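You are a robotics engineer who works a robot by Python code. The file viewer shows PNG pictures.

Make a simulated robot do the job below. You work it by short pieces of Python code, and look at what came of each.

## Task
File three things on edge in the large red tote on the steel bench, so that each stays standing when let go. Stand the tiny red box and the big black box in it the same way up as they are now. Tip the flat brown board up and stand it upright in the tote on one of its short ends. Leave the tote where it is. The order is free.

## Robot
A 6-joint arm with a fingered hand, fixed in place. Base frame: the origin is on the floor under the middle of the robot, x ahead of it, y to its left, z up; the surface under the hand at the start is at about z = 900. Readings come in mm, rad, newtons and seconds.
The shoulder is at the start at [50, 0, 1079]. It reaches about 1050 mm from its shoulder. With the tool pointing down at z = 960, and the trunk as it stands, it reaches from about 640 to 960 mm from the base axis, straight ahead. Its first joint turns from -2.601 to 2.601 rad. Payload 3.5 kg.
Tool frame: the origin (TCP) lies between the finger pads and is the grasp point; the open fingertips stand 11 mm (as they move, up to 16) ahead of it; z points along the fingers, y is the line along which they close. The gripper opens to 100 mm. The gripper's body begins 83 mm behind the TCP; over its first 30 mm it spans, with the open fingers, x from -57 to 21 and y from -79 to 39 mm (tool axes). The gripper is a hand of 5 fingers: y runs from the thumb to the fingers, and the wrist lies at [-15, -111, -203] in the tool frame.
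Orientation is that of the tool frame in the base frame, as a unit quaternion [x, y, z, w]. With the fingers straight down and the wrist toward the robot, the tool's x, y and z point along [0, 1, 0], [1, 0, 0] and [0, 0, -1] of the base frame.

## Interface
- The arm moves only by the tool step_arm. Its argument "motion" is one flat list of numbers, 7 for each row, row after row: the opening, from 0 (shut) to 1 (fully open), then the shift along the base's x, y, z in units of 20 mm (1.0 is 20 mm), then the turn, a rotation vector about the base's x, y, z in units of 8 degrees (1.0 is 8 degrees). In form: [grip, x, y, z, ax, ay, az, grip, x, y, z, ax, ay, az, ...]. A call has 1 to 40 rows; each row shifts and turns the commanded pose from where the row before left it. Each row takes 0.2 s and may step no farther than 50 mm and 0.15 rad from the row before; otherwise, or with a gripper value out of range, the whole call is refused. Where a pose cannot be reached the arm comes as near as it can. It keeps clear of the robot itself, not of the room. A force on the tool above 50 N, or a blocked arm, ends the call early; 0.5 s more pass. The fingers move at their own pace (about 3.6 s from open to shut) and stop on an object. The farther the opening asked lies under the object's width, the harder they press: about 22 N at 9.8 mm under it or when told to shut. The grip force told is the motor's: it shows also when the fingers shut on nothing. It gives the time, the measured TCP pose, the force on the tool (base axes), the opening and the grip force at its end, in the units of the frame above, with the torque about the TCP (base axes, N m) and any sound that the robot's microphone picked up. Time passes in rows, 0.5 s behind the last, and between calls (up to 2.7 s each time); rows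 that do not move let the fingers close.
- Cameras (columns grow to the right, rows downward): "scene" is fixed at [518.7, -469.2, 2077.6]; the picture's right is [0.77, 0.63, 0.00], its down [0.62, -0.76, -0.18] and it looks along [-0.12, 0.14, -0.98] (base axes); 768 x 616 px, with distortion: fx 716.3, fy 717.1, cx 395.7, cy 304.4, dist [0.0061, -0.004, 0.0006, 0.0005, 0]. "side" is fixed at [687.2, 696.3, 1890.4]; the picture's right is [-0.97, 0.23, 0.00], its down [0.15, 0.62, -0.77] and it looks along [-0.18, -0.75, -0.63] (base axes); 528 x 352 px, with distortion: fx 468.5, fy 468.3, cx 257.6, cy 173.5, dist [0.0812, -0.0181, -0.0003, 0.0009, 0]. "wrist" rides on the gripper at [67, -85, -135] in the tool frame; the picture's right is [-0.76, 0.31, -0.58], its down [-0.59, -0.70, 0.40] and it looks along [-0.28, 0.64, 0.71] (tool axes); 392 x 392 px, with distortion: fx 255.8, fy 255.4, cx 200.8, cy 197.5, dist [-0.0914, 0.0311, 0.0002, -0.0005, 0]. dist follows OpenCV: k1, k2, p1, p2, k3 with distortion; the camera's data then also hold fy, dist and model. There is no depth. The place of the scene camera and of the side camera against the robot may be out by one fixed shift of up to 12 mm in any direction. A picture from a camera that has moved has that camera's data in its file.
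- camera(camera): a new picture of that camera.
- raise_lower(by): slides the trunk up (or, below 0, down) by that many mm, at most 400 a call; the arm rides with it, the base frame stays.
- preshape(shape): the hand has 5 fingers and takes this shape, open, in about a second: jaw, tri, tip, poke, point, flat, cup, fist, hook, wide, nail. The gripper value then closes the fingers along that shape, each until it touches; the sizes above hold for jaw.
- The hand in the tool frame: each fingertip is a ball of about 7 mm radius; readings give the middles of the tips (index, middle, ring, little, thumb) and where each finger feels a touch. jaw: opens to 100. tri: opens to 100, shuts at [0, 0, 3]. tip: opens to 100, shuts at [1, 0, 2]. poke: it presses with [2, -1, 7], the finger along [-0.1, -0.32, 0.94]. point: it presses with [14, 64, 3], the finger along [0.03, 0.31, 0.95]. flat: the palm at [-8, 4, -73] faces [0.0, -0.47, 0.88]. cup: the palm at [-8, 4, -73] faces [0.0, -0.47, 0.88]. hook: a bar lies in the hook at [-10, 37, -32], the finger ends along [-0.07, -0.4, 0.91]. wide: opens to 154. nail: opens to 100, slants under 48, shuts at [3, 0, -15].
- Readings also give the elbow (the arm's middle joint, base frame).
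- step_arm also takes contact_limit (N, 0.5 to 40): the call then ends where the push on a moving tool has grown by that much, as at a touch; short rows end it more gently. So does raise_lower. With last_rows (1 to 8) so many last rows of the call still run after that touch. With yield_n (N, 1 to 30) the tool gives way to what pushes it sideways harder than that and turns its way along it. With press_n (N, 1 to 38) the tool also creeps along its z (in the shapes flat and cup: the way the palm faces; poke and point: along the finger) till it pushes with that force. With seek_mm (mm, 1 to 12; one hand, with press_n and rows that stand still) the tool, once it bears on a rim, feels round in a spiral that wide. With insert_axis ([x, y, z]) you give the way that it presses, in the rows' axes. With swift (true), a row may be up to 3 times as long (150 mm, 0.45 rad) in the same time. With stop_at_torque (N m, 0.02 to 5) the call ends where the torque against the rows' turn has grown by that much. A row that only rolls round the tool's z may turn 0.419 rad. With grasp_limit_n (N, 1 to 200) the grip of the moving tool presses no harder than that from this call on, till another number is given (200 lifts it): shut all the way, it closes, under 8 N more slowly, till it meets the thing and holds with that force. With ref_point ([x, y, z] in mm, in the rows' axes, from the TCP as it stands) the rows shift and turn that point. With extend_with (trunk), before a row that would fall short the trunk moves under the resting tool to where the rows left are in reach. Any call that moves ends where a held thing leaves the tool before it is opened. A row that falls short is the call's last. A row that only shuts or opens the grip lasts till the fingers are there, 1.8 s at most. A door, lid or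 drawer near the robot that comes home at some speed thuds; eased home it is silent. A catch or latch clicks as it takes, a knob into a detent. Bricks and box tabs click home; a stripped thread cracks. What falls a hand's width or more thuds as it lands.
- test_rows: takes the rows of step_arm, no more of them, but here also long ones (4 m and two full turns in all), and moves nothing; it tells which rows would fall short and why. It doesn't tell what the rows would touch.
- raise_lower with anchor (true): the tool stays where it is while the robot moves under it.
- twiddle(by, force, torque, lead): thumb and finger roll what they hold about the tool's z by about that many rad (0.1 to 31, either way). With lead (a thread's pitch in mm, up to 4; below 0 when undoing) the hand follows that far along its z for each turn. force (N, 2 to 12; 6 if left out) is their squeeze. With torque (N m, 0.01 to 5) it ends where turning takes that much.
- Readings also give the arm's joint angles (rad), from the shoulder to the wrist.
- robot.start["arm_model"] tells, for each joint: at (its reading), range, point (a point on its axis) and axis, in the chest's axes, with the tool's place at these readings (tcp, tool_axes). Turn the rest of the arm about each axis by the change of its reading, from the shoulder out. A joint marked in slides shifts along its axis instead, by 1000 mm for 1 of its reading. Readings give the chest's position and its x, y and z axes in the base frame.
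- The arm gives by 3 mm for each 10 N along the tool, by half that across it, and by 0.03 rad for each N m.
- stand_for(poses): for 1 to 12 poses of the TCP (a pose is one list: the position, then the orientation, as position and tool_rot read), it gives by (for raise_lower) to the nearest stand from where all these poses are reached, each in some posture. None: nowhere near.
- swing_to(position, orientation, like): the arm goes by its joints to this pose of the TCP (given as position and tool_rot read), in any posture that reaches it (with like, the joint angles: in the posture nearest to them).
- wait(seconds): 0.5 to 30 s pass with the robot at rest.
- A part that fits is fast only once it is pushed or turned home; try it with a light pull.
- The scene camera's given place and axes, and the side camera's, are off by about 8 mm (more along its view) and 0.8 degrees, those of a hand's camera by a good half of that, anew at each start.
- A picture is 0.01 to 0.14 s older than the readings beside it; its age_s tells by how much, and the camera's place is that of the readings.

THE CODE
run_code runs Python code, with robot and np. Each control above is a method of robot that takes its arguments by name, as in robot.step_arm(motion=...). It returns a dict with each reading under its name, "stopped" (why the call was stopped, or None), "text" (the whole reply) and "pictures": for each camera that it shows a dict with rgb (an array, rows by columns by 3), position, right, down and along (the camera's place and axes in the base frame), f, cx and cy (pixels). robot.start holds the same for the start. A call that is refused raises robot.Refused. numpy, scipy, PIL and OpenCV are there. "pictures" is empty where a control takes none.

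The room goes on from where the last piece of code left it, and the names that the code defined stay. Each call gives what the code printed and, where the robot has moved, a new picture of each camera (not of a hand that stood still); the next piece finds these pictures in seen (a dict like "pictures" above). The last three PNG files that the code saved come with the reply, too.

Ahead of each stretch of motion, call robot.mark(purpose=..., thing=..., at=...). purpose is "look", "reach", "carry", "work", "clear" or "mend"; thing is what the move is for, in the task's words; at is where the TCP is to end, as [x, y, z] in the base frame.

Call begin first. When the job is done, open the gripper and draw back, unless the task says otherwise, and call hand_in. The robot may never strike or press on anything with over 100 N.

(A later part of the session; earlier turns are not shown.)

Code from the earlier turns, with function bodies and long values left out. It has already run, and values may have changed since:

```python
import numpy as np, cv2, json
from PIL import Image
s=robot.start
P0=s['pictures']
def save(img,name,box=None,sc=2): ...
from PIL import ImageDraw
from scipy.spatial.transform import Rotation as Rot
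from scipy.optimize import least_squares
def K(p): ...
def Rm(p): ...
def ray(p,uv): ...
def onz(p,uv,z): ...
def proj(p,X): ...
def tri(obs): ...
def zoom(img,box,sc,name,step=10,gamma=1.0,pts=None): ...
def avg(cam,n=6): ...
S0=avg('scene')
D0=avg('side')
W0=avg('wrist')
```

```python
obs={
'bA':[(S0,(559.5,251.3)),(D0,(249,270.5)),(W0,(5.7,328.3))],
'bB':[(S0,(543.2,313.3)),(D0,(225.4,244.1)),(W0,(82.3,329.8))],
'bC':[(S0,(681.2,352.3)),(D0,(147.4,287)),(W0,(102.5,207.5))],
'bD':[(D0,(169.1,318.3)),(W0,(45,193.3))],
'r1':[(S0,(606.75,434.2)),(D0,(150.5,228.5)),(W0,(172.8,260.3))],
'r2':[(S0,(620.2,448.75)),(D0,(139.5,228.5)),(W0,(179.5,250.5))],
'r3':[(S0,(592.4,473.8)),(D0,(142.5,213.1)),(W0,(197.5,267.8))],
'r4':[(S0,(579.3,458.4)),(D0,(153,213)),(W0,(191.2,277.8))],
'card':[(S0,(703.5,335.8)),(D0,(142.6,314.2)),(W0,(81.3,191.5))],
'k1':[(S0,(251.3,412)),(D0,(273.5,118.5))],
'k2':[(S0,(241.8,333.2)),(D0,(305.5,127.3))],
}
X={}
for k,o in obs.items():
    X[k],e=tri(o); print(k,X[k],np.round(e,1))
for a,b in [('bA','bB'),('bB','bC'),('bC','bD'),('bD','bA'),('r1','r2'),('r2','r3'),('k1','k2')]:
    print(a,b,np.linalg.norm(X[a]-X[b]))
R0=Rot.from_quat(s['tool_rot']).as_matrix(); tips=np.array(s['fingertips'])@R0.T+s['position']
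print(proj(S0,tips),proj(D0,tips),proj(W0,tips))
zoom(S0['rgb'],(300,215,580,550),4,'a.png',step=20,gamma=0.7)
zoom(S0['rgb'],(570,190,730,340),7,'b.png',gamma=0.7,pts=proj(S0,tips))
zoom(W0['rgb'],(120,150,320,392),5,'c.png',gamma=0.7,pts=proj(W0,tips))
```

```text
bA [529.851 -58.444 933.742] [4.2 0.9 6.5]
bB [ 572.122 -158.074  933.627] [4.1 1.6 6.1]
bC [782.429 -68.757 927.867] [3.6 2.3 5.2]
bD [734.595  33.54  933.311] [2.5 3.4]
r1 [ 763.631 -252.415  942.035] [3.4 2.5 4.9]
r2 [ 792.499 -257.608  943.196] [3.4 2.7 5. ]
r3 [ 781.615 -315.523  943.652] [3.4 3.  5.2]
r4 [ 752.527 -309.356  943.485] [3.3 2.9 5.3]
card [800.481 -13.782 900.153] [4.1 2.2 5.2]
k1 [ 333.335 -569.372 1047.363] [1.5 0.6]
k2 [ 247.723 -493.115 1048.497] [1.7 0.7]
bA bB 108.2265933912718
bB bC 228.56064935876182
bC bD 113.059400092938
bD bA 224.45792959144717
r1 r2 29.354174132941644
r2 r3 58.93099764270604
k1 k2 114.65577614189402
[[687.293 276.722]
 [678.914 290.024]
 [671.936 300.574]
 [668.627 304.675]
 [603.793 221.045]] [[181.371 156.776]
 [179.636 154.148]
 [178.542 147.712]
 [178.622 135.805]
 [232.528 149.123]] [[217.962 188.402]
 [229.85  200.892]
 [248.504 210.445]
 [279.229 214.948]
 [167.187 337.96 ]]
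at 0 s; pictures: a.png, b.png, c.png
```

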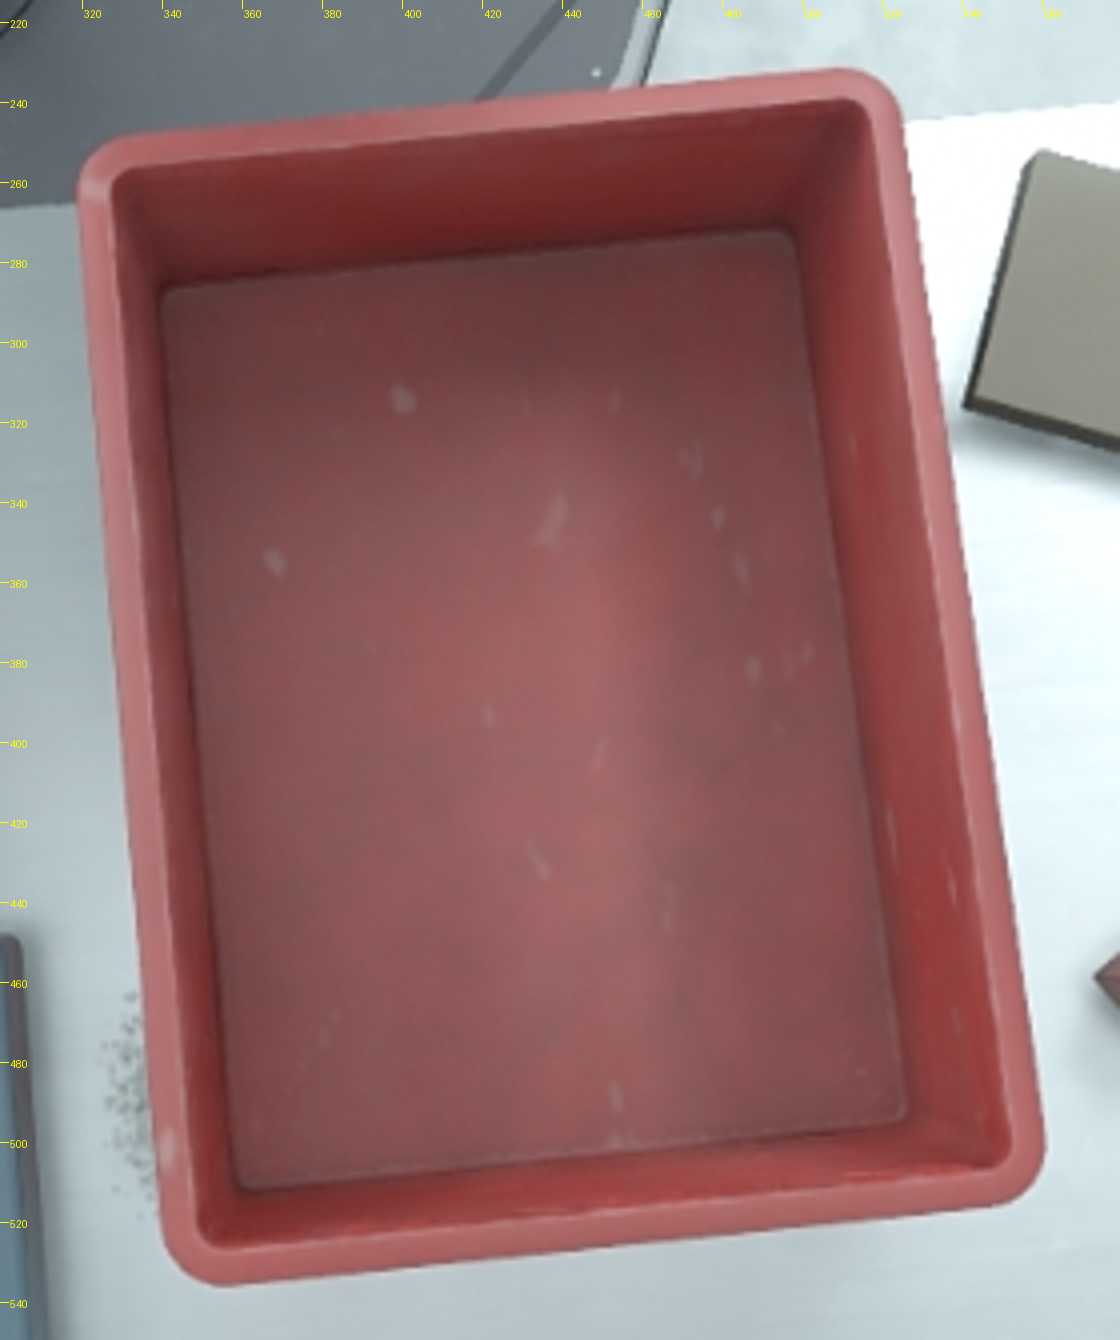

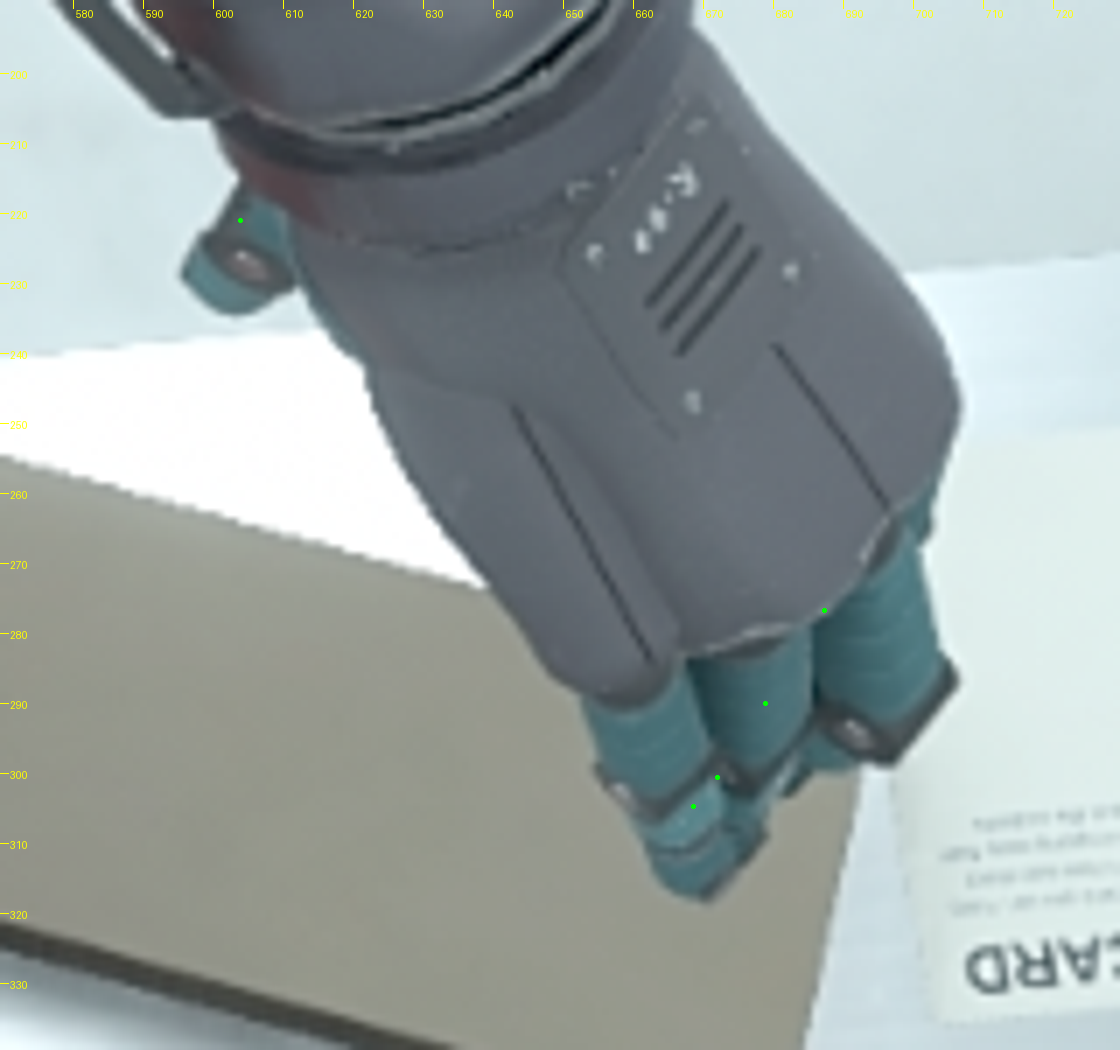

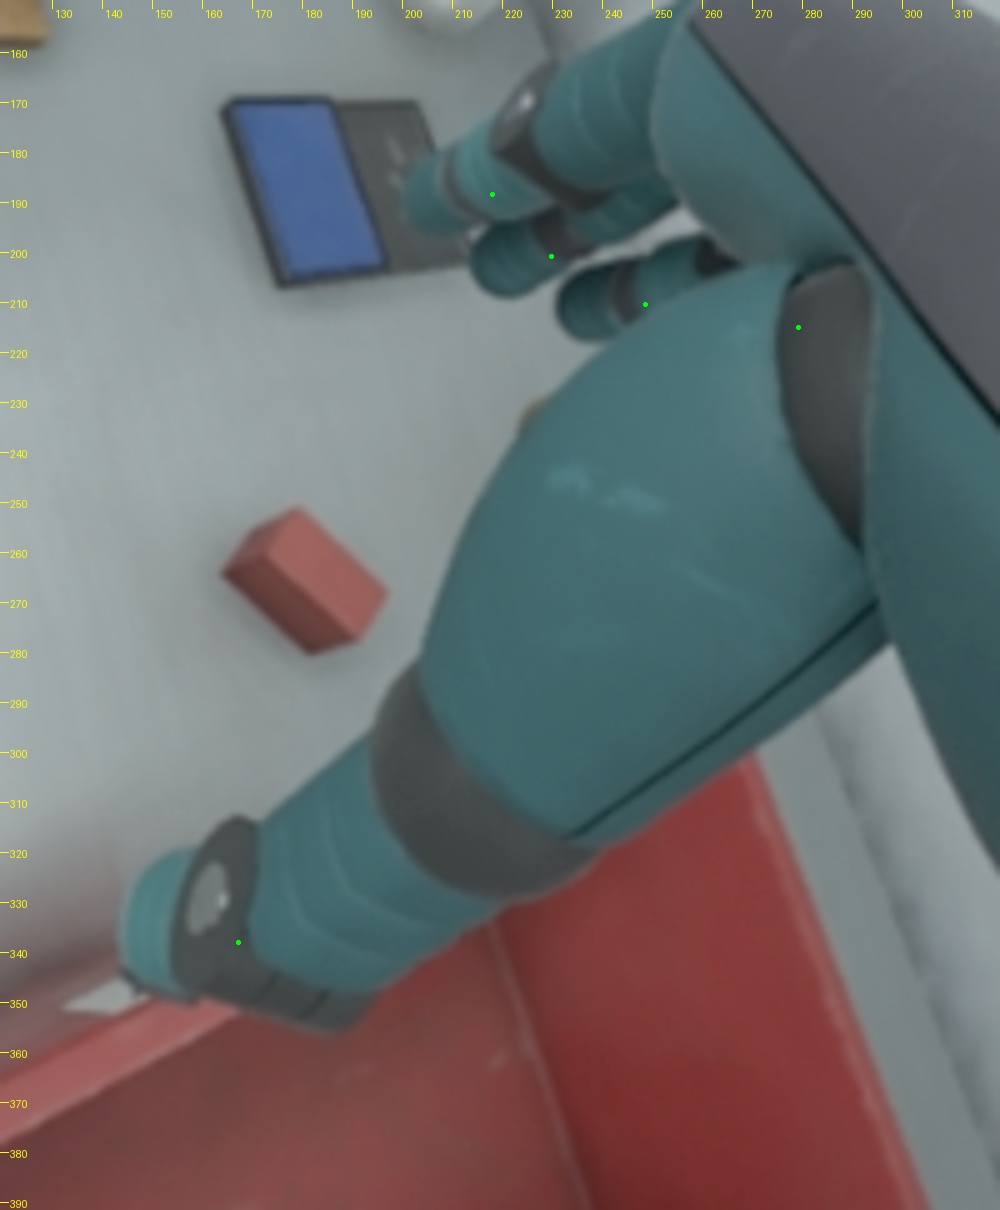

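```python
def corr(p,c,Rt=None):
    # c: rotvec(3) in camera axes, shift(3) in camera axes
    q=dict(p); R=Rm(p); 
    u,_,vt=np.linalg.svd(R); R=u@vt
    q['position']=np.array(p['position'])+R.T@c[3:6]
    R2=Rot.from_rotvec(c[:3]).as_matrix()@R
    q['right'],q['down'],q['along']=R2; return q
def boxpt(b,zt,i,j,k):
    cx,cy,a,L,W,H=b; u=np.array([np.cos(a),np.sin(a),0]);v=np.array([-np.sin(a),np.cos(a),0])
    return np.array([cx,cy,zt])+u*L/2*i+v*W/2*j+np.array([0,0,H*k])
# (cam,pic,obj,i,j,k,uv)
BO=[('s',S0,'b',-1,1,1,(559.5,251.3)),('s',S0,'b',-1,-1,1,(543.2,313.3)),('s',S0,'b',1,-1,1,(681.2,352.3)),('s',S0,'b',-1,-1,0,(539.8,316.5)),('s',S0,'b',1,-1,0,(674.5,354.7)),('s',S0,'b',-1,1,0,(555.5,256.2)),
('d',D0,'b',-1,1,1,(249,270.5)),('d',D0,'b',-1,-1,1,(225.4,244.1)),('d',D0,'b',1,-1,1,(147.4,287)),('d',D0,'b',1,1,1,(169.1,318.3)),('d',D0,'b',1,1,0,(170.1,324.9)),('d',D0,'b',-1,1,0,(248.9,277)),
('w',W0,'b',-1,1,1,(5.7,328.3)),('w',W0,'b',-1,-1,1,(82.3,329.8)),('w',W0,'b',1,-1,1,(102.5,207.5)),('w',W0,'b',1,1,1,(45,193.3)),
('s',S0,'r',1,1,1,(606.75,434.2)),('d',D0,'r',1,1,1,(150.5,228.5)),('w',W0,'r',1,1,1,(172.8,260.3)),
('s',S0,'r',1,-1,1,(620.2,448.75)),('d',D0,'r',1,-1,1,(139.5,228.5)),('w',W0,'r',1,-1,1,(179.5,250.5)),
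('s',S0,'r',-1,-1,1,(592.4,473.8)),('d',D0,'r',-1,-1,1,(142.5,213.1)),('w',W0,'r',-1,-1,1,(197.5,267.8)),
('s',S0,'r',-1,1,1,(579.3,458.4)),('d',D0,'r',-1,1,1,(153,213)),('w',W0,'r',-1,1,1,(191.2,277.8)),
('s',S0,'r',-1,1,0,(572.7,458.7)),('s',S0,'r',1,1,0,(599.5,434.5)),('s',S0,'r',-1,-1,0,(584.9,472.8)),
('d',D0,'r',1,-1,0,(141.75,239.4)),('d',D0,'r',1,1,0,(152.25,239.25)),
('w',W0,'r',1,1,0,(163.7,264.5)),('w',W0,'r',-1,1,0,(181.5,280.7)),('w',W0,'r',1,-1,0,(170.3,255.3)),
('s',S0,'k',1,-1,1,(251.3,412)),('d',D0,'k',1,-1,1,(273.5,118.5)),('s',S0,'k',1,1,1,(241.8,333.2)),('d',D0,'k',1,1,1,(305.5,127.3)),
('s',S0,'k',-1,1,1,(123.5,352.3)),('s',S0,'k',-1,-1,1,(130.8,432)),('s',S0,'k',1,-1,0,(268.5,416.2)),('s',S0,'k',1,1,0,(259.5,346.5)),('s',S0,'k',-1,-1,0,(162.5,433.3)),
]
PO=[('w',W0,tips[0],(207.5,188.7),1.5),('w',W0,tips[1],(221.3,201.2),1.5),('w',W0,tips[2],(238.7,210),1.5),('w',W0,tips[4],(157,334),3),
('s',S0,tips[4],(601.8,227.5),1.5),('d',D0,tips[4],(231.3,145.3),1),('d',D0,tips[0],(179.5,152.5),1.5)]
FO=[[('s',S0,(703.5,335.8)),('d',D0,(142.6,314.2)),('w',W0,(81.3,191.5))]]
def unpack(x):
    return {'s':x[0:6],'d':x[6:12],'w':x[12:18]},x[18],{'b':x[19:25],'r':x[25:31],'k':x[31:37]}
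def res(x):
    C,zt,B=unpack(x); r=[]
    for c,p,o,i,j,k,uv in BO: r+=list((proj(corr(p,C[c]),boxpt(B[o],zt,i,j,k))[0]-uv)/0.6)
    for c,p,Xp,uv,sg in PO: r+=list((proj(corr(p,C[c]),Xp)[0]-uv)/sg)
    for n,f in enumerate(FO):
        Xp=[x[37+2*n],x[38+2*n],zt]
        for c,p,uv in f: r+=list((proj(corr(p,C[c]),Xp)[0]-uv)/0.6)
    for c,(sa,sp) in {'s':(0.009,8),'d':(0.009,8),'w':(0.006,3)}.items():
        r+=list(C[c][:3]/sa)+list(C[c][3:]/sp)
    r.append((zt-900)/5)
    return np.array(r)
x0=np.r_[np.zeros(18),900,[655,-62,0.41,226,110,28],[772,-284,1.39,59,29,40],[230,-595,0.85,170,114,148],[800,-14]]
sol=least_squares(res,x0,x_scale='jac'); C,zt,B=unpack(sol.x)
sd=np.sqrt(np.diag(np.linalg.inv(sol.jac.T@sol.jac)))
print(C,zt,B,sep='\n');print(unpack(sd));print(np.round(sol.fun,1))
Sc=corr(S0,C['s']);Dc=corr(D0,C['d']);Wc=corr(W0,C['w'])
print('floor',[onz(Sc,uv,zt+4) for uv in [(339,286),(498.5,271),(527,494.5),(358,513)]])
print(tri([(Sc,(358,513)),(Dc,(212,154.5))]))
print(tri([(Sc,(368.3,355)),(Dc,(268.3,186.3))]))
print(tri([(Sc,(518,237)),(Dc,(264.5,204))]),tri([(Sc,(554,509)),(Dc,(150,154.5))]),tri([(Sc,(326,255)),(Dc,(315,147))]))
```

```text
{'s': array([-0.008,  0.006, -0.   ,  5.276, -0.366, -0.714]), 'd': array([ 0.005, -0.004, -0.   , -1.59 ,  3.748,  4.444]), 'w': array([-0.004, -0.003, -0.006,  6.443,  0.496, -3.807])}
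899.824062235995
{'b': array([654.107, -60.129,   0.403, 228.317, 108.807,  28.137]), 'r': array([ 770.076, -280.127,    1.381,   58.46 ,   29.291,   43.246]), 'k': array([ 226.716, -591.954,    0.847,  173.875,  115.864,  137.918])}
({'s': array([0.003, 0.004, 0.004, 3.811, 3.627, 4.838]), 'd': array([0.004, 0.004, 0.004, 4.589, 4.656, 5.515]), 'w': array([0.004, 0.004, 0.004, 1.073, 1.083, 1.637])}, np.float64(2.962282866227921), {'b': array([1.523, 1.484, 0.005, 1.339, 0.836, 1.187]), 'r': array([1.865, 1.955, 0.009, 0.661, 0.569, 1.1  ]), 'k': array([3.123, 3.654, 0.005, 1.419, 1.027, 2.074])})
[-0.8  0.2  0.   0.4  0.2  0.2  0.2  0.1  0.4 -0.2 -0.1 -0.6 -0.3 -0.1
 -0.4  0.8  0.5 -0.5 -0.3 -0.7  0.2 -0.1  0.   0.7 -0.2 -0.  -0.1  0.1
 -0.   0.   0.1 -0.1  0.4 -0.1 -0.4 -0.4  0.1 -0.2 -0.4  0.3 -0.1  0.2
  0.1  0.  -0.3 -0.  -0.   0.9  0.2 -0.2 -0.1  0.6 -0.1  0.5  0.8 -0.
 -0.1 -0.7 -0.2  0.1  0.3 -0.1  0.1 -0.   0.3 -0.4 -0.5 -0.1 -0.2  0.6
 -0.4 -0.3 -0.   0.2 -0.2 -0.7 -0.2  0.4  0.4  0.1  0.5  0.3  0.1 -0.1
  0.  -0.4  0.3 -0.6 -0.5  0.2  0.9  0.2 -0.2  0.   0.5  0.3 -0.2  0.3
  1.  -0.5 -0.1 -0.1  0.2  0.2 -0.3  0.1  0.1  0.  -0.  -0.5 -0.9  0.6
 -0.1  0.7 -0.  -0.1  0.5 -0.5 -0.  -0.2  0.5  0.6 -0.7 -0.5 -1.1  2.1
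  0.2 -1.3 -0. ]
floor [array([ 277.843, -327.665,  903.824]), array([ 469.423, -137.902,  903.824]), array([ 726.983, -397.467,  903.824]), array([ 537.861, -589.06 ,  903.824])]
(array([ 537.263, -588.725,  906.246]), [0.36930921548583634, 0.1674123010321154])
(array([ 389.884, -385.931,  903.501]), [0.2705050305320651, 0.14024051919327646])
(array([ 468.766, -129.265, 1079.53 ]), [0.3359293127628125, 0.1941560677209985]) (array([ 734.245, -399.701, 1081.152]), [0.9214219190654109, 0.4265206105843568]) (array([ 270.121, -325.305, 1081.173]), [0.5058459225197931, 0.2539113716743887])
at 0 s; pictures: none, as the robot has not moved
```

```python
AM=s['arm_model']
def fk(q,chest=np.array([-1,0.1,1079.6])):
    R=np.eye(3);t=np.zeros(3);fr=[]
    for i in range(7):
        ax=np.array(AM['axis'][i]);pt=np.array(AM['point'][i]);d=q[i]-AM['at'][i]
        if AM['slides'][i]: Ri=np.eye(3);ti=ax*1000*d
        else: Ri=Rot.from_rotvec(ax*d).as_matrix();ti=pt-Ri@pt
        t=R@ti+t;R=R@Ri;fr.append((R.copy(),t+chest))
    return R@np.array(AM['tcp'])+t+chest,R@np.array(AM['tool_axes']).T,fr
ch=np.array(s['chest position'])
sh=np.array(AM['point'][1])+ch; wr=np.array(AM['point'][5])+ch
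e1=(wr-sh)/np.linalg.norm(wr-sh); e2=np.cross([0,0,1],e1);e2/=np.linalg.norm(e2);e3=np.cross(e1,e2)
print(sh,wr,e1,e2,e3)
line=[sh+e1*d for d in np.arange(0,620,50)]+[wr]
zoom(D0['rgb'],(165,20,405,200),6,'a.png',gamma=0.7,pts=proj(Dc,line))
zoom(D0['rgb'],(300,100,500,290),6,'b.png',gamma=0.7,pts=proj(Dc,line))
zoom(S0['rgb'],(380,0,700,240),4,'c.png',gamma=0.7,step=20,pts=proj(Sc,line))
```

```text
[  49.9   -0.3 1079.9] [ 495.4 -139.1 1483.9] [ 0.722 -0.225  0.655] [ 0.297  0.955 -0.   ] [-0.625  0.195  0.756]
at 0 s; pictures: a.png, b.png, c.png
```

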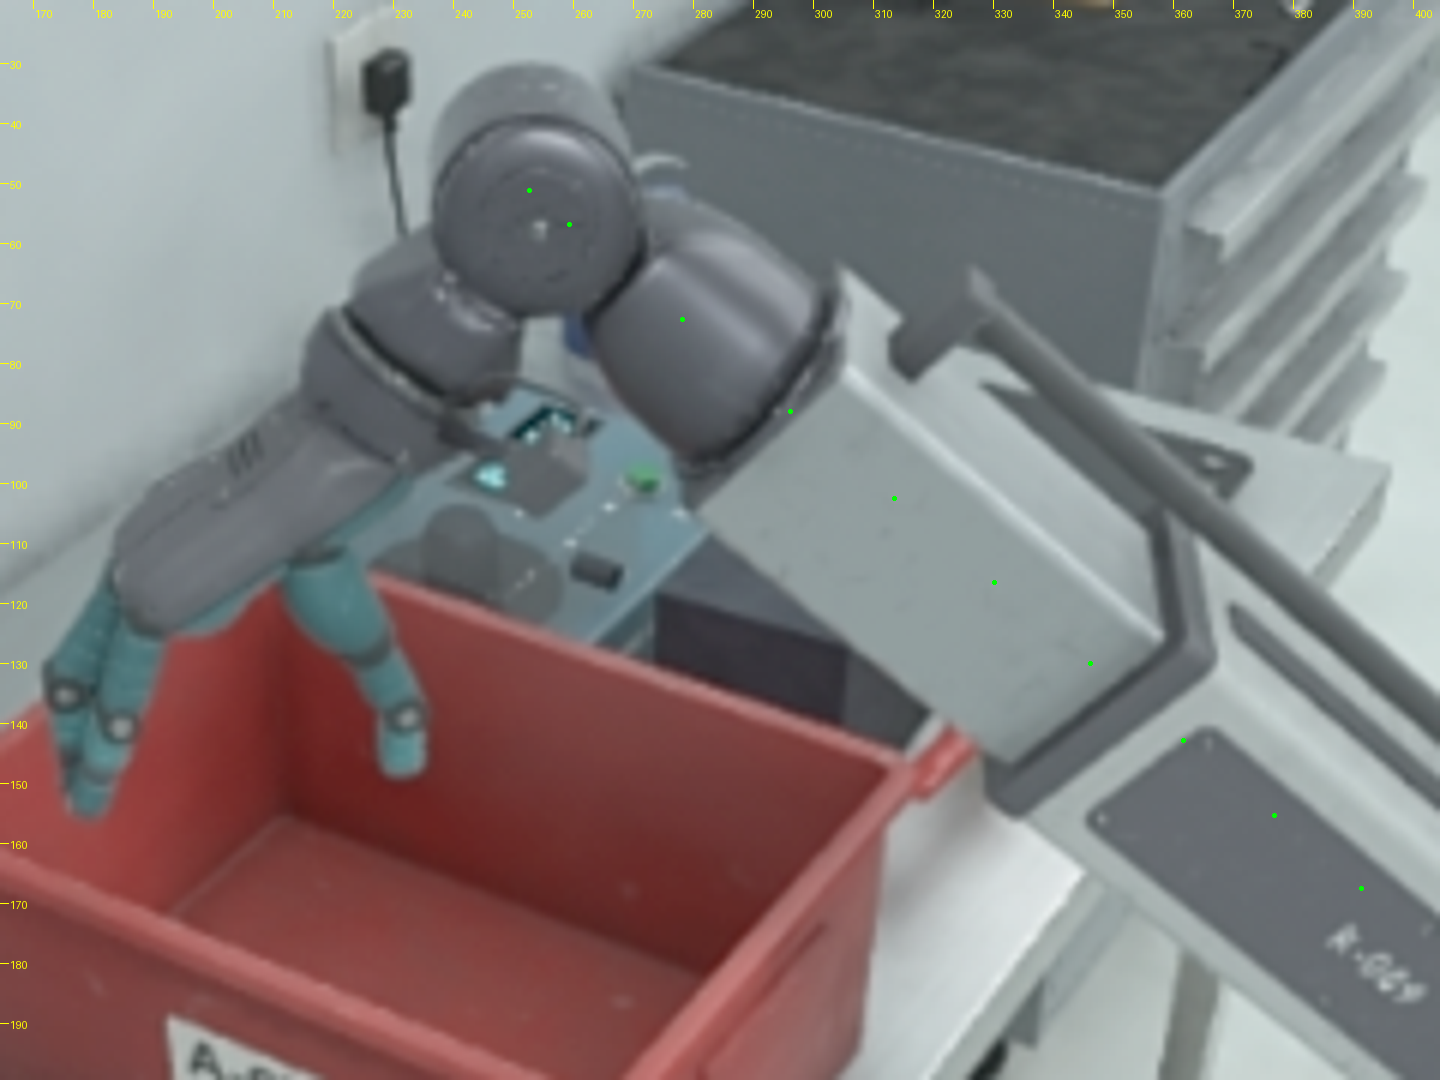

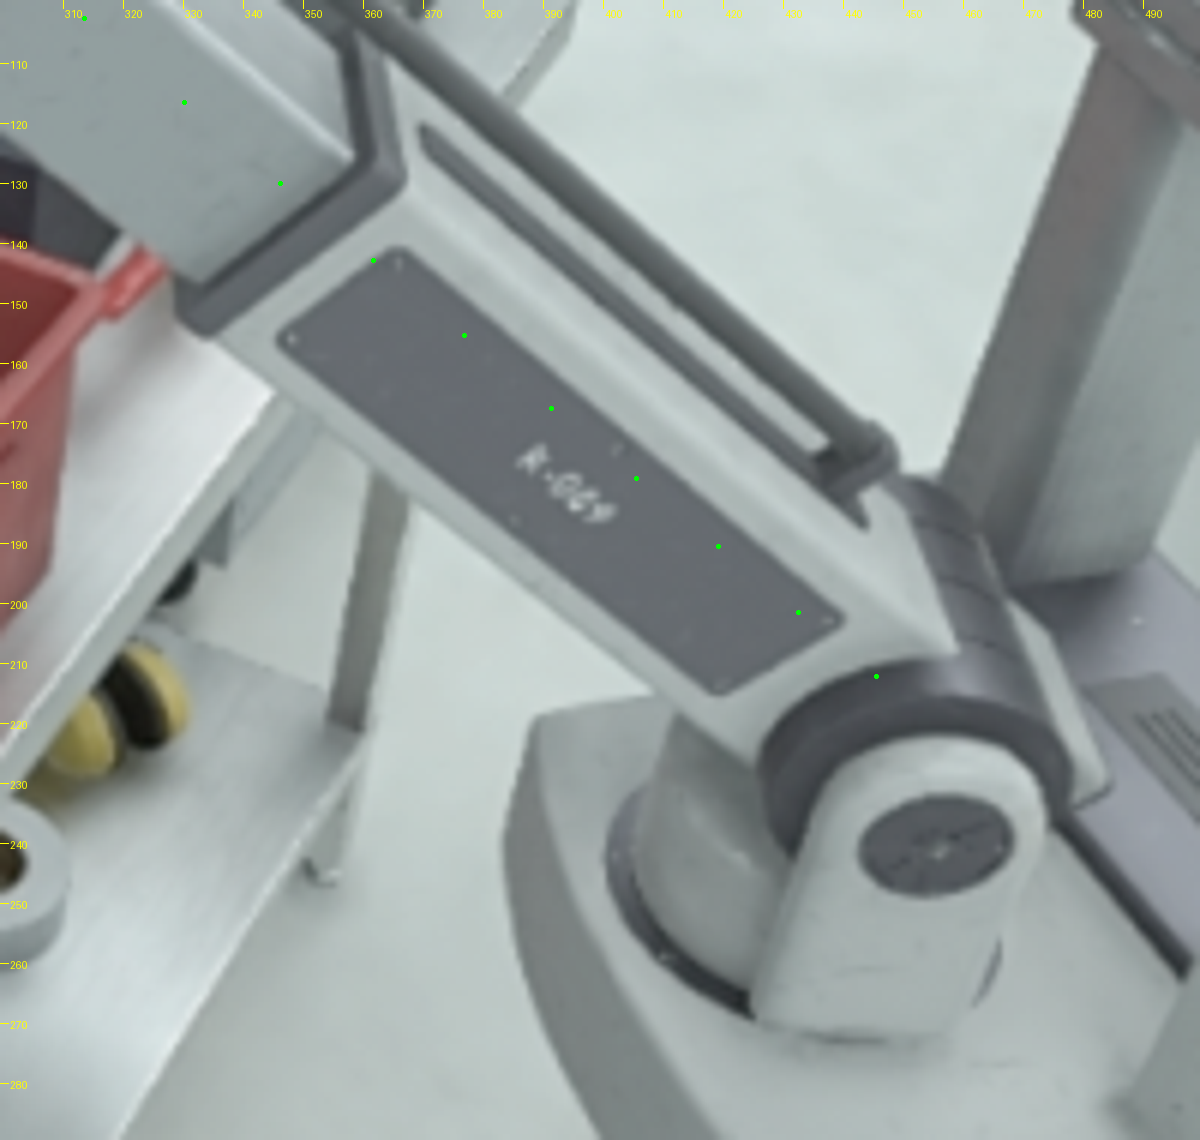

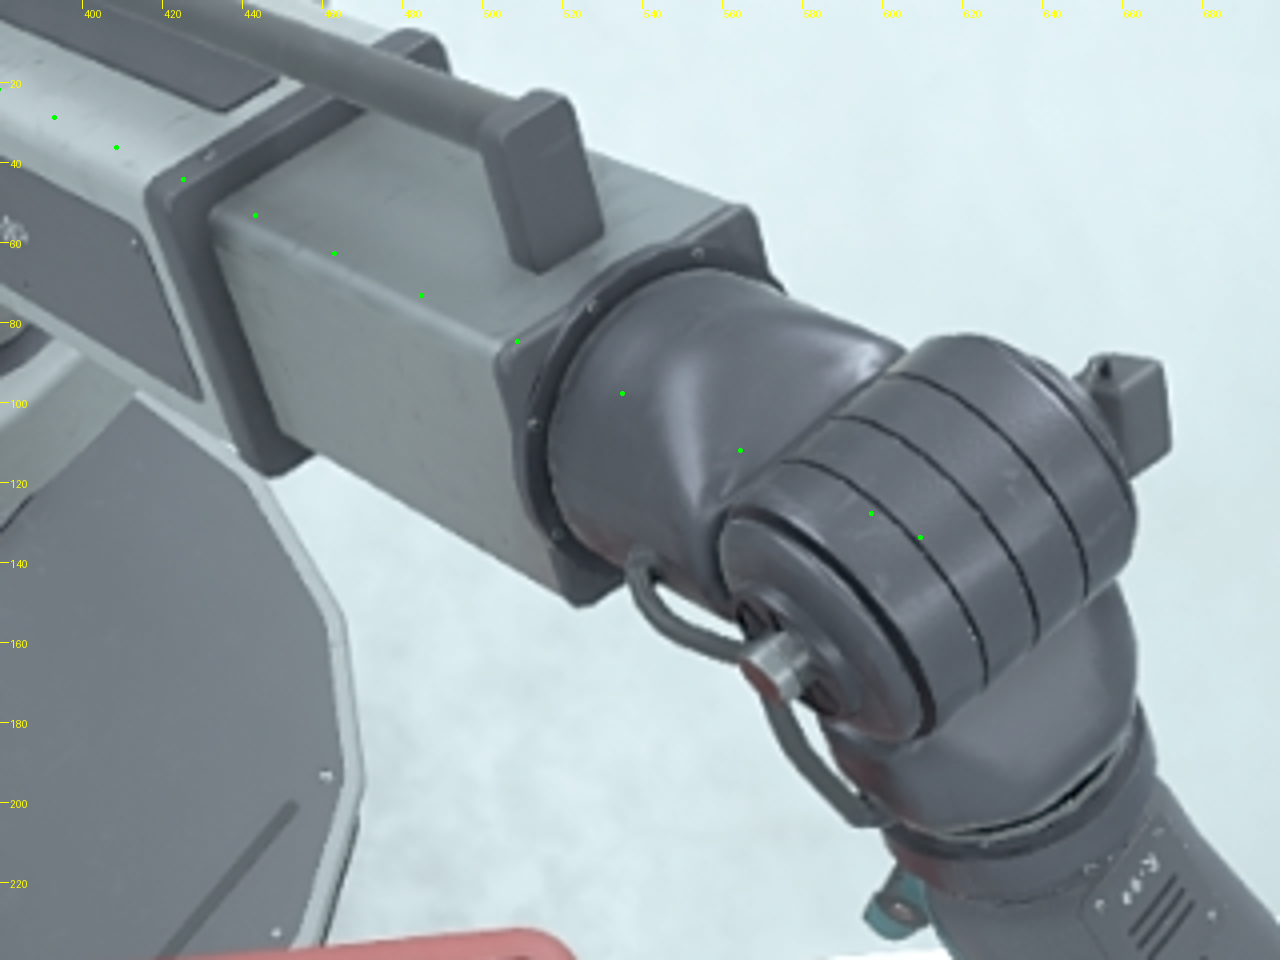

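```python
E=np.array([e1,e2,e3])
def onplane(p,uv,P,n):
    d=ray(p,uv);o=np.array(p['position']);return o+d*((P-o)@n)/(d@n)
for o in [[(Dc,(305.8,80.8)),(Sc,(565.8,51.3))],[(Dc,(304.5,63.7)),(Sc,(503.8,85.8))],[(Dc,(366,130)),(Sc,(484,6))],[(Dc,(360,103)),(Sc,(416,45))]]:
    Xp,e=tri(o);print(E@(Xp-sh),e)
print(E@(onplane(Dc,(281.2,104.5),sh+e2*42,e2)-sh),E@(onplane(Sc,(523.3,150.8),sh-e2*42,e2)-sh))
print(E@(onplane(Dc,(333,156),sh+e2*52,e2)-sh),E@(onplane(Sc,(447,119),sh-e2*52,e2)-sh))
# hand profile in tool coords
tcp=np.array(s['position'])
def tl(uv,x): return R0.T@(onplane(Dc,uv,tcp+R0[:,0]*x,R0[:,0])-tcp)
z=lambda X,Y:(165+X/6-.5,20+Y/6-.5)
for n,XY,x in [('idxPIP',(120,727),12),('idxMCP',(150,600),8),('midPIP',(63,694),-4),('thIP',(408,717),8),('thMCP',(365,655),3),('thbase',(318,565),0),('tipi',(92,795),6),('tipt',(402,755),0),('w1',(432,225),20),('w2',(648,225),20),('fl1',(302,400),-15),('fl2',(415,465),-15),('cam',(500,455),67)]:
    print(n,tl(z(*XY),x))
zoom(D0['rgb'],(165,70,265,165),12,'a.png',gamma=0.7)
```

```text
[512.789  36.712  36.542] [1.2254889239507554, 2.427825713214789]
[512.967 -34.506  37.653] [0.08340358824231414, 0.17680311679256613]
[347.749  46.604  45.577] [0.15445157488794334, 0.27520879416337024]
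[354.297 -47.46   49.354] [0.46142595579669754, 0.8971001045567872]
[512.392  42.    -29.884] [528.193 -42.    -27.427]
[349.963  52.    -42.78 ] [376.505 -52.    -36.696]
idxPIP [ 12.     41.961 -34.111]
idxMCP [  8.     26.741 -81.326]
midPIP [ -4.     59.217 -39.849]
thIP [  8.    -59.764 -18.936]
thMCP [  3.    -46.179 -44.403]
thbase [ -0.    -31.969 -81.75 ]
tipi [ 6.    54.224 -2.417]
tipt [ -0.    -58.4     3.329]
w1 [  20.     -71.354 -211.699]
w2 [  20.    -140.838 -203.971]
fl1 [ -15.     -32.182 -137.027]
fl2 [ -15.     -69.714 -107.265]
cam [  67.     -81.734 -155.976]
at 0 s; pictures: a.png
```

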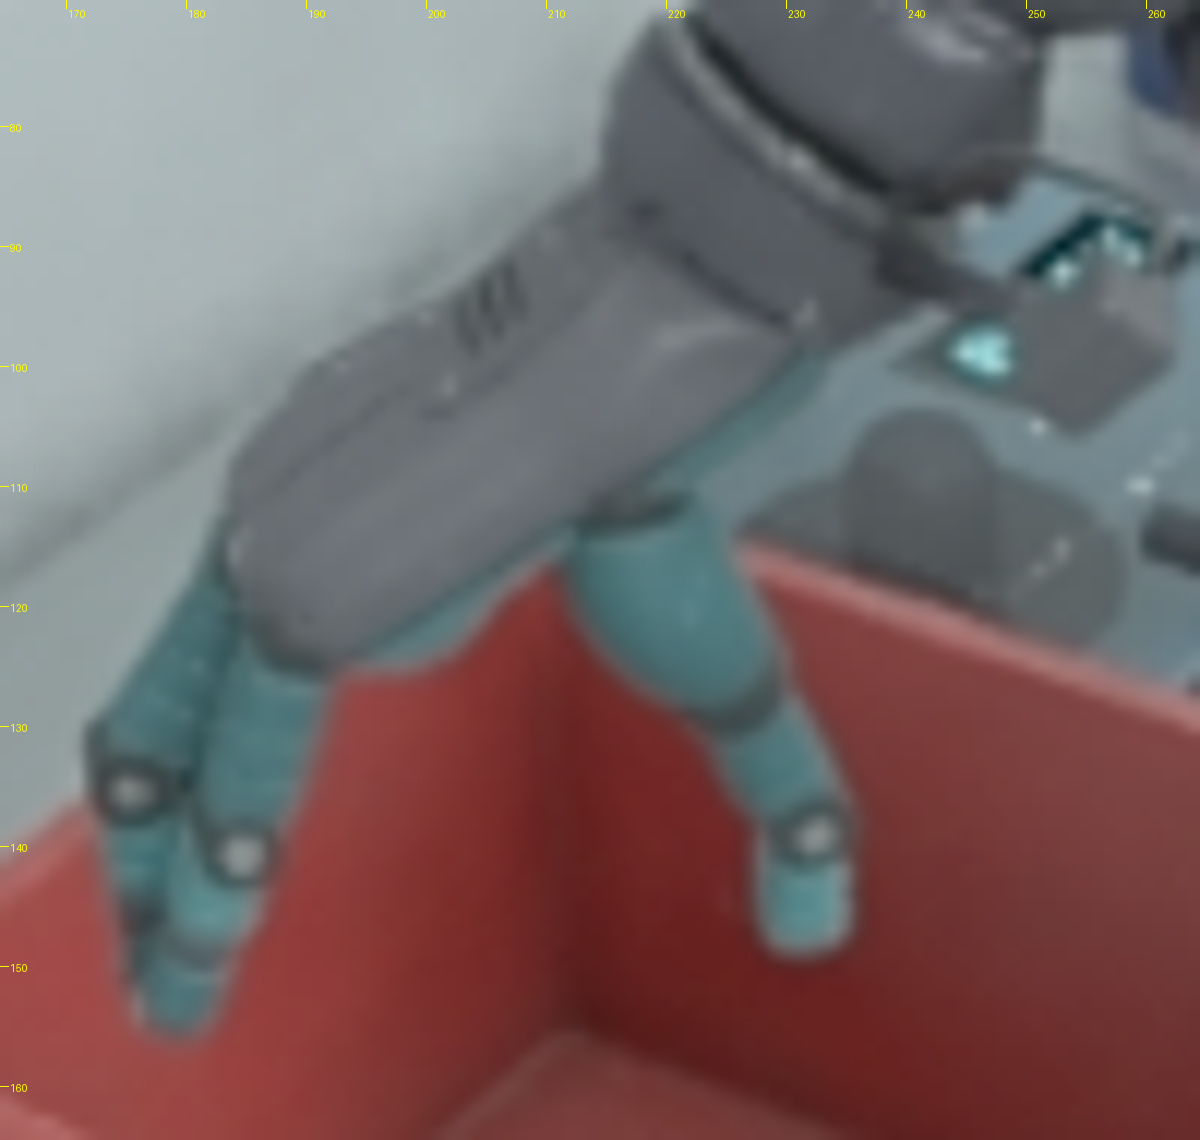

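```python
from scipy.spatial.transform import Slerp
print('handle',tri([(Sc,(233.5,444.5)),(Dc,(267.5,114))]),'button',tri([(Sc,(137,505.5)),(Dc,(271.5,98.5))]))
fl=np.array([[277.8,-327.7],[469.4,-137.9],[727,-397.5],[537.9,-589.1]]);TC=np.r_[fl.mean(0),0]
av=(fl[1]-fl[0]+fl[2]-fl[3])/2;bv=(fl[3]-fl[0]+fl[2]-fl[1])/2
print(np.linalg.norm(av),np.linalg.norm(bv),np.arctan2(av[1],av[0]),np.arctan2(bv[1],bv[0]))
TA=0.7835;A_=np.array([np.cos(TA),np.sin(TA),0]);B_=np.array([np.sin(TA),-np.cos(TA),0]);Z_=np.array([0,0,1.])
def T(a,b,z): return TC+a*A_+b*B_+z*Z_
def toT(X): d=np.array(X)-TC; return np.stack([d@A_,d@B_,d@Z_],-1)
zz=lambda X,Y:(300+X/4-.5,215+Y/4-.5)
print('rim outer',[toT(onz(Sc,zz(*q),1081)) for q in [(118,700),(980,670),(480,103),(620,1243)]])
print('rim inner',[toT(onz(Sc,zz(*q),1081)) for q in [(153,700),(945,670),(480,133),(620,1205)]])
OB={'bench':(T(0,60,850),TA,np.array([1000,290,50.])),
 'wl':(T(145,0,991),TA,np.array([10,203,92.])),'wr':(T(-145,0,991),TA,np.array([10,203,92.])),
 'wn':(T(0,-193,991),TA,np.array([155,10,92.])),'wf':(T(0,193,991),TA,np.array([155,10,92.]))}
def setob(n,b,z0=900): OB[n]=(np.array([b[0],b[1],z0+b[5]/2]),b[2],np.array(b[3:6])/2)
for n in B: setob(n,B[n])
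def sdist(P,o):
    c,a,h=o;d=(P-c)@Rot.from_euler('z',a).as_matrix();q=np.abs(d)-h
    return np.linalg.norm(np.maximum(q,0),axis=1)+np.minimum(q.max(1),0)
WR=np.array([-15,-111,-203.]);AX=np.array([0,0.6,0.8])
def handsph(op):
    h=op/2+7;S=[]
    for x,zt_,zk in [(6,0,-75),(-11,4,-78),(-28,0,-75),(-43,-21,-72)]:
        for f in np.linspace(0,1,5): S.append((x,h+4*f,zt_+(-38-zt_)*f,8))
        for f in np.linspace(0,1,4): S.append((x,h+4+(30-h-4)*f,-38+(zk+38)*f,10))
    for f in np.linspace(0,1,3): S.append((0,-h-1,3-22*f,9))
    for f in np.linspace(0,1,6): S.append((0,-h+(h-32)*f,-19-62*f,10+5*f))
    for x in (5,-17,-40):
        for f in np.linspace(0,1,6): S.append((x,22-75*f,-80-38*f,19))
    for d in (0,25,50,75,90): S.append((*(WR+AX*d),46 if d==0 else 36))
    S.append((70,-90,-143,22));S.append((45,-80,-145,15))
    return np.array(S,float)
def clear(p,R,op,shz=1210,skip=()):
    S=handsph(op);P=S[:,:3]@R.T+p;r=S[:,3]
    w=p+R@WR;shd=np.array([50,0,shz]);L=np.linalg.norm(w-shd);u=(w-shd)/L
    v=np.cross(Z_,u);v/=np.linalg.norm(v);n=np.cross(u,v)
    Q=[shd+u*d+(v*i-n)*(52 if d<370 else 40) for d in np.arange(200,L-95,10) for i in (-1,0,1)]
    Q2=[w-u*d for d in (25,50,75,95)]
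    P=np.vstack([P,Q,Q2]);r=np.r_[r,np.zeros(len(Q)),[38]*4]
    out={k:round(float((sdist(P,o)-r).min())) for k,o in OB.items() if k not in skip}
    return out,round(L),round(float(np.degrees(np.arccos(u@(R@AX)))))
def Rdown(yang,tilt=0):
    # closing axis y at heading yang; tilt>0 lowers the index side
    y=np.array([np.cos(yang),np.sin(yang),0]);z=-Z_;x=np.cross(y,z)
    return np.array([x,y,z]).T@Rot.from_euler('y',-tilt).as_matrix()
def make(wps,vmax=38,wmax=0.12,blend=50,ramp=3):
    # wps: list of (p,R,grip); rounded corners, eased ends
    P=np.array([w[0] for w in wps],float);Rs=Rot.from_matrix([w[1] for w in wps]);G=np.array([w[2] for w in wps],float)
    seg=[max(np.linalg.norm(P[i+1]-P[i]),(Rs[i+1]*Rs[i].inv()).magnitude()*vmax/wmax,1e-3) for i in range(len(P)-1)]
    S=np.r_[0,np.cumsum(seg)];sl=Slerp(S,Rs)
    def at(s_):
        h=min(blend,s_,S[-1]-s_);ss=np.clip(s_+np.linspace(-h,h,21),0,S[-1])
        return np.array([np.interp(ss,S,P[:,k]).mean() for k in range(3)]),sl(ss).mean().as_matrix(),float(np.interp(s_,S,G))
    n=1
    while True:
        v=np.array([min(1,(i+1)/(ramp+.0),(n-i)/(ramp+1.)) for i in range(n)])
        if v.sum()*vmax>=S[-1]: break
        n+=1
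    return [wps[0]]+[at(min(x,S[-1])) for x in np.cumsum(v)/v.sum()*S[-1]]
def rows(ps):
    m=[]
    for a,b in zip(ps[:-1],ps[1:]):
        m+=[float(np.clip(b[2],0,1))]+list((np.array(b[0])-a[0])/20)+list(Rot.from_matrix(b[1]@a[1].T).as_rotvec()/np.radians(8))
    return [float(x) for x in m]
def check(ps,opmax=100,shz=1210,skip=()):
    cs=[clear(np.array(p),R,g*opmax,shz,skip) for p,R,g in ps]
    print(len(ps)-1,'rows; min clear',{k:min(c[0][k] for c in cs) for k in cs[0][0]},'L',min(c[1] for c in cs),max(c[1] for c in cs),'bend',min(c[2] for c in cs),max(c[2] for c in cs))
def pose(r): return np.array(r['position'],float),Rot.from_quat(r['tool_rot']).as_matrix()
Rr=Rdown(B['r'][2]-np.pi)
print('red pick',clear(np.array([770,-280,927.]),Rr,85))
print('red place',clear(T(-35,-45,931),Rdown(TA-np.pi),80))
print('blk pick',clear(np.array([227,-592,1020.]),Rdown(B['k'][2]-np.pi/2),150))
print('blk place',clear(T(-20,85,1024),Rdown(TA-np.pi/2),145))
ub=np.array([np.cos(B['b'][2]),np.sin(B['b'][2]),0])
for t in (20,30,40,45):
    print(t,'brd pick',clear(np.array([654,-60,914.])+ub*85,Rdown(B['b'][2]-np.pi/2,np.radians(t)),135))
    print(t,'brd place',clear(T(101,85,904+199),Rdown(TA-np.pi/2,np.radians(t-90)),135))
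```

```text
handle (array([ 334.787, -617.591, 1022.071]), [0.5361883520833769, 0.22836059221928223]) button (array([ 276.169, -780.134,  981.038]), [0.26203220197336785, 0.10400101923702956])
269.4431526314966 367.2377601772454 0.7863166777697669 -0.7885752009415596
rim outer [array([-148.975,    1.846, 1081.   ]), array([ 149.489,   20.731, 1081.   ]), array([  -1.795, -199.065, 1081.   ]), array([   3.691,  198.037, 1081.   ])]
rim inner [array([-136.889,    3.036, 1081.   ]), array([ 137.435,   19.552, 1081.   ]), array([  -2.957, -187.927, 1081.   ]), array([   5.08 ,  185.919, 1081.   ])]
red pick ({'bench': 15, 'wl': 14, 'wr': 211, 'wn': 39, 'wf': 43, 'b': 142, 'r': 11, 'k': 391}, 750, 84)
red place ({'bench': 19, 'wl': 32, 'wr': 39, 'wn': 27, 'wf': 136, 'b': 181, 'r': 212, 'k': 174}, 541, 93)
blk pick ({'bench': 108, 'wl': 339, 'wr': 126, 'wn': 126, 'wf': 221, 'b': 479, 'r': 565, 'k': 8}, 536, 64)
blk place ({'bench': 112, 'wl': 98, 'wr': 59, 'wn': 87, 'wf': 4, 'b': 247, 'r': 237, 'k': 210}, 552, 55)
20 brd pick ({'bench': 2, 'wl': 128, 'wr': 294, 'wn': 128, 'wf': 264, 'b': 8, 'r': 133, 'k': 473}, 703, 90)
20 brd place ({'bench': 162, 'wl': 27, 'wr': 39, 'wn': 45, 'wf': 9, 'b': 216, 'r': 176, 'k': 166}, 554, 54)
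30 brd pick ({'bench': 2, 'wl': 132, 'wr': 296, 'wn': 132, 'wf': 267, 'b': 7, 'r': 136, 'k': 474}, 737, 97)
30 brd place ({'bench': 168, 'wl': 27, 'wr': 66, 'wn': 65, 'wf': 10, 'b': 215, 'r': 180, 'k': 196}, 552, 54)
40 brd pick ({'bench': 2, 'wl': 135, 'wr': 297, 'wn': 135, 'wf': 271, 'b': 4, 'r': 138, 'k': 475}, 769, 104)
40 brd place ({'bench': 174, 'wl': 27, 'wr': 86, 'wn': 84, 'wf': 13, 'b': 215, 'r': 184, 'k': 223}, 551, 54)
45 brd pick ({'bench': 2, 'wl': 136, 'wr': 298, 'wn': 136, 'wf': 272, 'b': 3, 'r': 139, 'k': 476}, 784, 107)
45 brd place ({'bench': 175, 'wl': 28, 'wr': 96, 'wn': 93, 'wf': 16, 'b': 215, 'r': 185, 'k': 237}, 552, 54)
at 0 s; pictures: none, as the robot has not moved
```

```python
def show(r):
    print({k:r[k] for k in r if k not in('pictures','text','chest axes','arm_model')})
pg=np.array([770,-280,925.])
robot.mark(purpose='reach',thing='tiny red box',at=list(pg))
r=robot.raise_lower(by=130,anchor=True);show(r)
r=robot.preshape(shape='tri');show(r)
p,R=pose(r)
ps=make([(p,R,1),(pg+[15,15,215],Rr,0.85),(pg+[0,0,55],Rr,0.85)])
check(ps,shz=r['chest position'][2])
t=robot.test_rows(motion=rows(ps));print(t['text'])
```

```text
{'stopped': None, 'clock': 2.5, 'position': [606.1, -124.0, 1280.7], 'tool_rot': [0.707, 0.707, 0.0, 0.0], 'force': [0.5, 1.0, 0.0], 'moment': [0.02, -0.02, 0.0], 'opening': 99.9, 'grip_force': 0.0, 'shape': 'jaw', 'fingertips': [[5.7, 54.6, -0.1], [-11.0, 57.0, 4.7], [-28.1, 57.0, -0.4], [-42.6, 53.0, -21.6], [0.1, -57.7, 2.7]], 'joint angles': [0.302, 2.103, 0.0, 0.061, 0.182, -1.48, -0.26], 'elbow': [411.3, -113.7, 1434.4], 'trunk travel left (down, up)': [-704.0, 6.0], 'chest position': [-1.3, 0.1, 1208.4]}
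{'stopped': None, 'clock': 3.4, 'position': [606.1, -123.9, 1281.2], 'tool_rot': [0.707, 0.707, 0.0, 0.0], 'force': [-0.5, -0.4, -0.6], 'moment': [0.01, -0.03, -0.02], 'opening': 99.9, 'grip_force': 0.2, 'shape': 'tri', 'fingertips': [[7.8, 54.8, 0.0], [-8.4, 56.0, 4.5], [-24.6, -15.3, -36.6], [-34.5, -13.9, -41.4], [0.1, -57.7, 2.7]], 'joint angles': [0.302, 2.105, 0.0, 0.061, 0.182, -1.482, -0.26], 'elbow': [411.3, -113.7, 1434.4], 'trunk travel left (down, up)': [-704.0, 6.0], 'chest position': [-1.3, 0.1, 1208.4]}
22 rows; min clear {'bench': 68, 'wl': 14, 'wr': 216, 'wn': 70, 'wf': 43, 'b': 150, 'r': 30, 'k': 396} L 542 760 bend 79 96
every row is in reach
fingertips at the last pose, as now bent (base frame): [[767.0, -335.0, 980.0], [750.0, -334.0, 976.0], [749.0, -259.0, 1017.0], [738.0, -260.0, 1021.0], [781.0, -222.0, 977.0]]
at 3 s; pictures: scene, wrist, side
```

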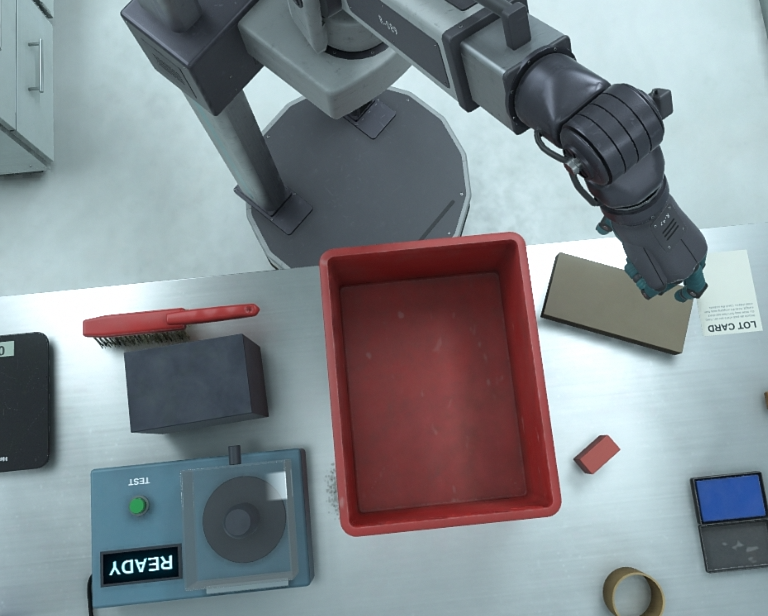

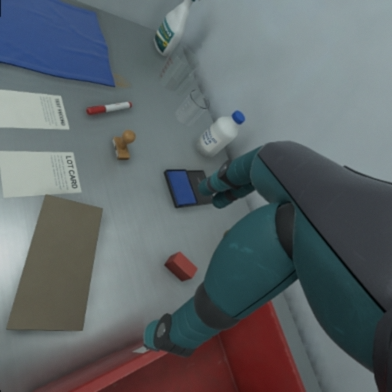

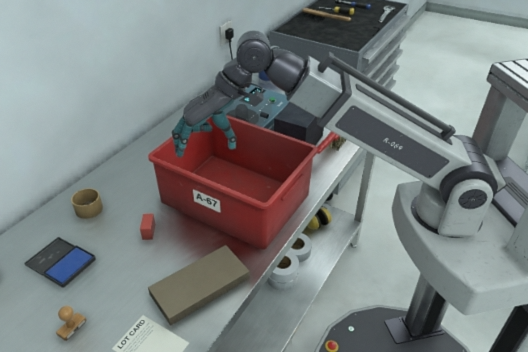

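```python
pg=np.array([770,-280,930.])
ps=make([(p,R,1),(pg+[15,20,210],Rr,0.85),(pg+[2,4,50],Rr,0.85)])
check(ps,shz=1208)
r=robot.step_arm(motion=rows(ps));show(r)
import itertools
def corners(b,z0): return np.array([boxpt(b,z0,i,j,k) for i in(-1,1) for j in(-1,1) for k in(0,1)])
W1=avg('wrist');S1=avg('scene');D1=avg('side');r1=r
def tipsb(r): p,R=pose(r);return np.array(r['fingertips'])@R.T+p
zoom(W1['rgb'],(80,160,260,380),5,'a.png',pts=proj(corr(W1,C['w']),np.vstack([corners(B['r'],zt),tipsb(r)])))
zoom(D1['rgb'],(90,130,220,260),8,'b.png',pts=proj(corr(D1,C['d']),np.vstack([corners(B['r'],zt),tipsb(r)])))
```

```text
22 rows; min clear {'bench': 68, 'wl': 19, 'wr': 217, 'wn': 70, 'wf': 48, 'b': 147, 'r': 28, 'k': 398} L 542 759 bend 79 96
{'stopped': None, 'clock': 8.3, 'position': [770.5, -274.5, 979.9], 'tool_rot': [0.996, -0.094, 0.0, 0.001], 'force': [0.5, 1.0, -0.1], 'moment': [0.0, 0.0, -0.02], 'opening': 86.8, 'grip_force': 0.0, 'shape': 'tri', 'fingertips': [[8.4, 49.3, 1.5], [-8.5, 49.2, 4.3], [-22.6, -17.8, -41.5], [-32.8, -15.7, -48.7], [0.5, -50.4, 2.4]], 'joint angles': [0.222, 1.538, 0.0, 0.265, -0.646, -1.524, 1.566], 'elbow': [681.6, -141.0, 1188.1], "joints allow a turn about the tool's z of": [0.524, -3.142], 'trunk travel left (down, up)': [-704.0, 6.0], 'chest position': [-0.8, -0.3, 1208.8]}
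at 8 s; pictures: scene, wrist, side, a.png, b.png
```

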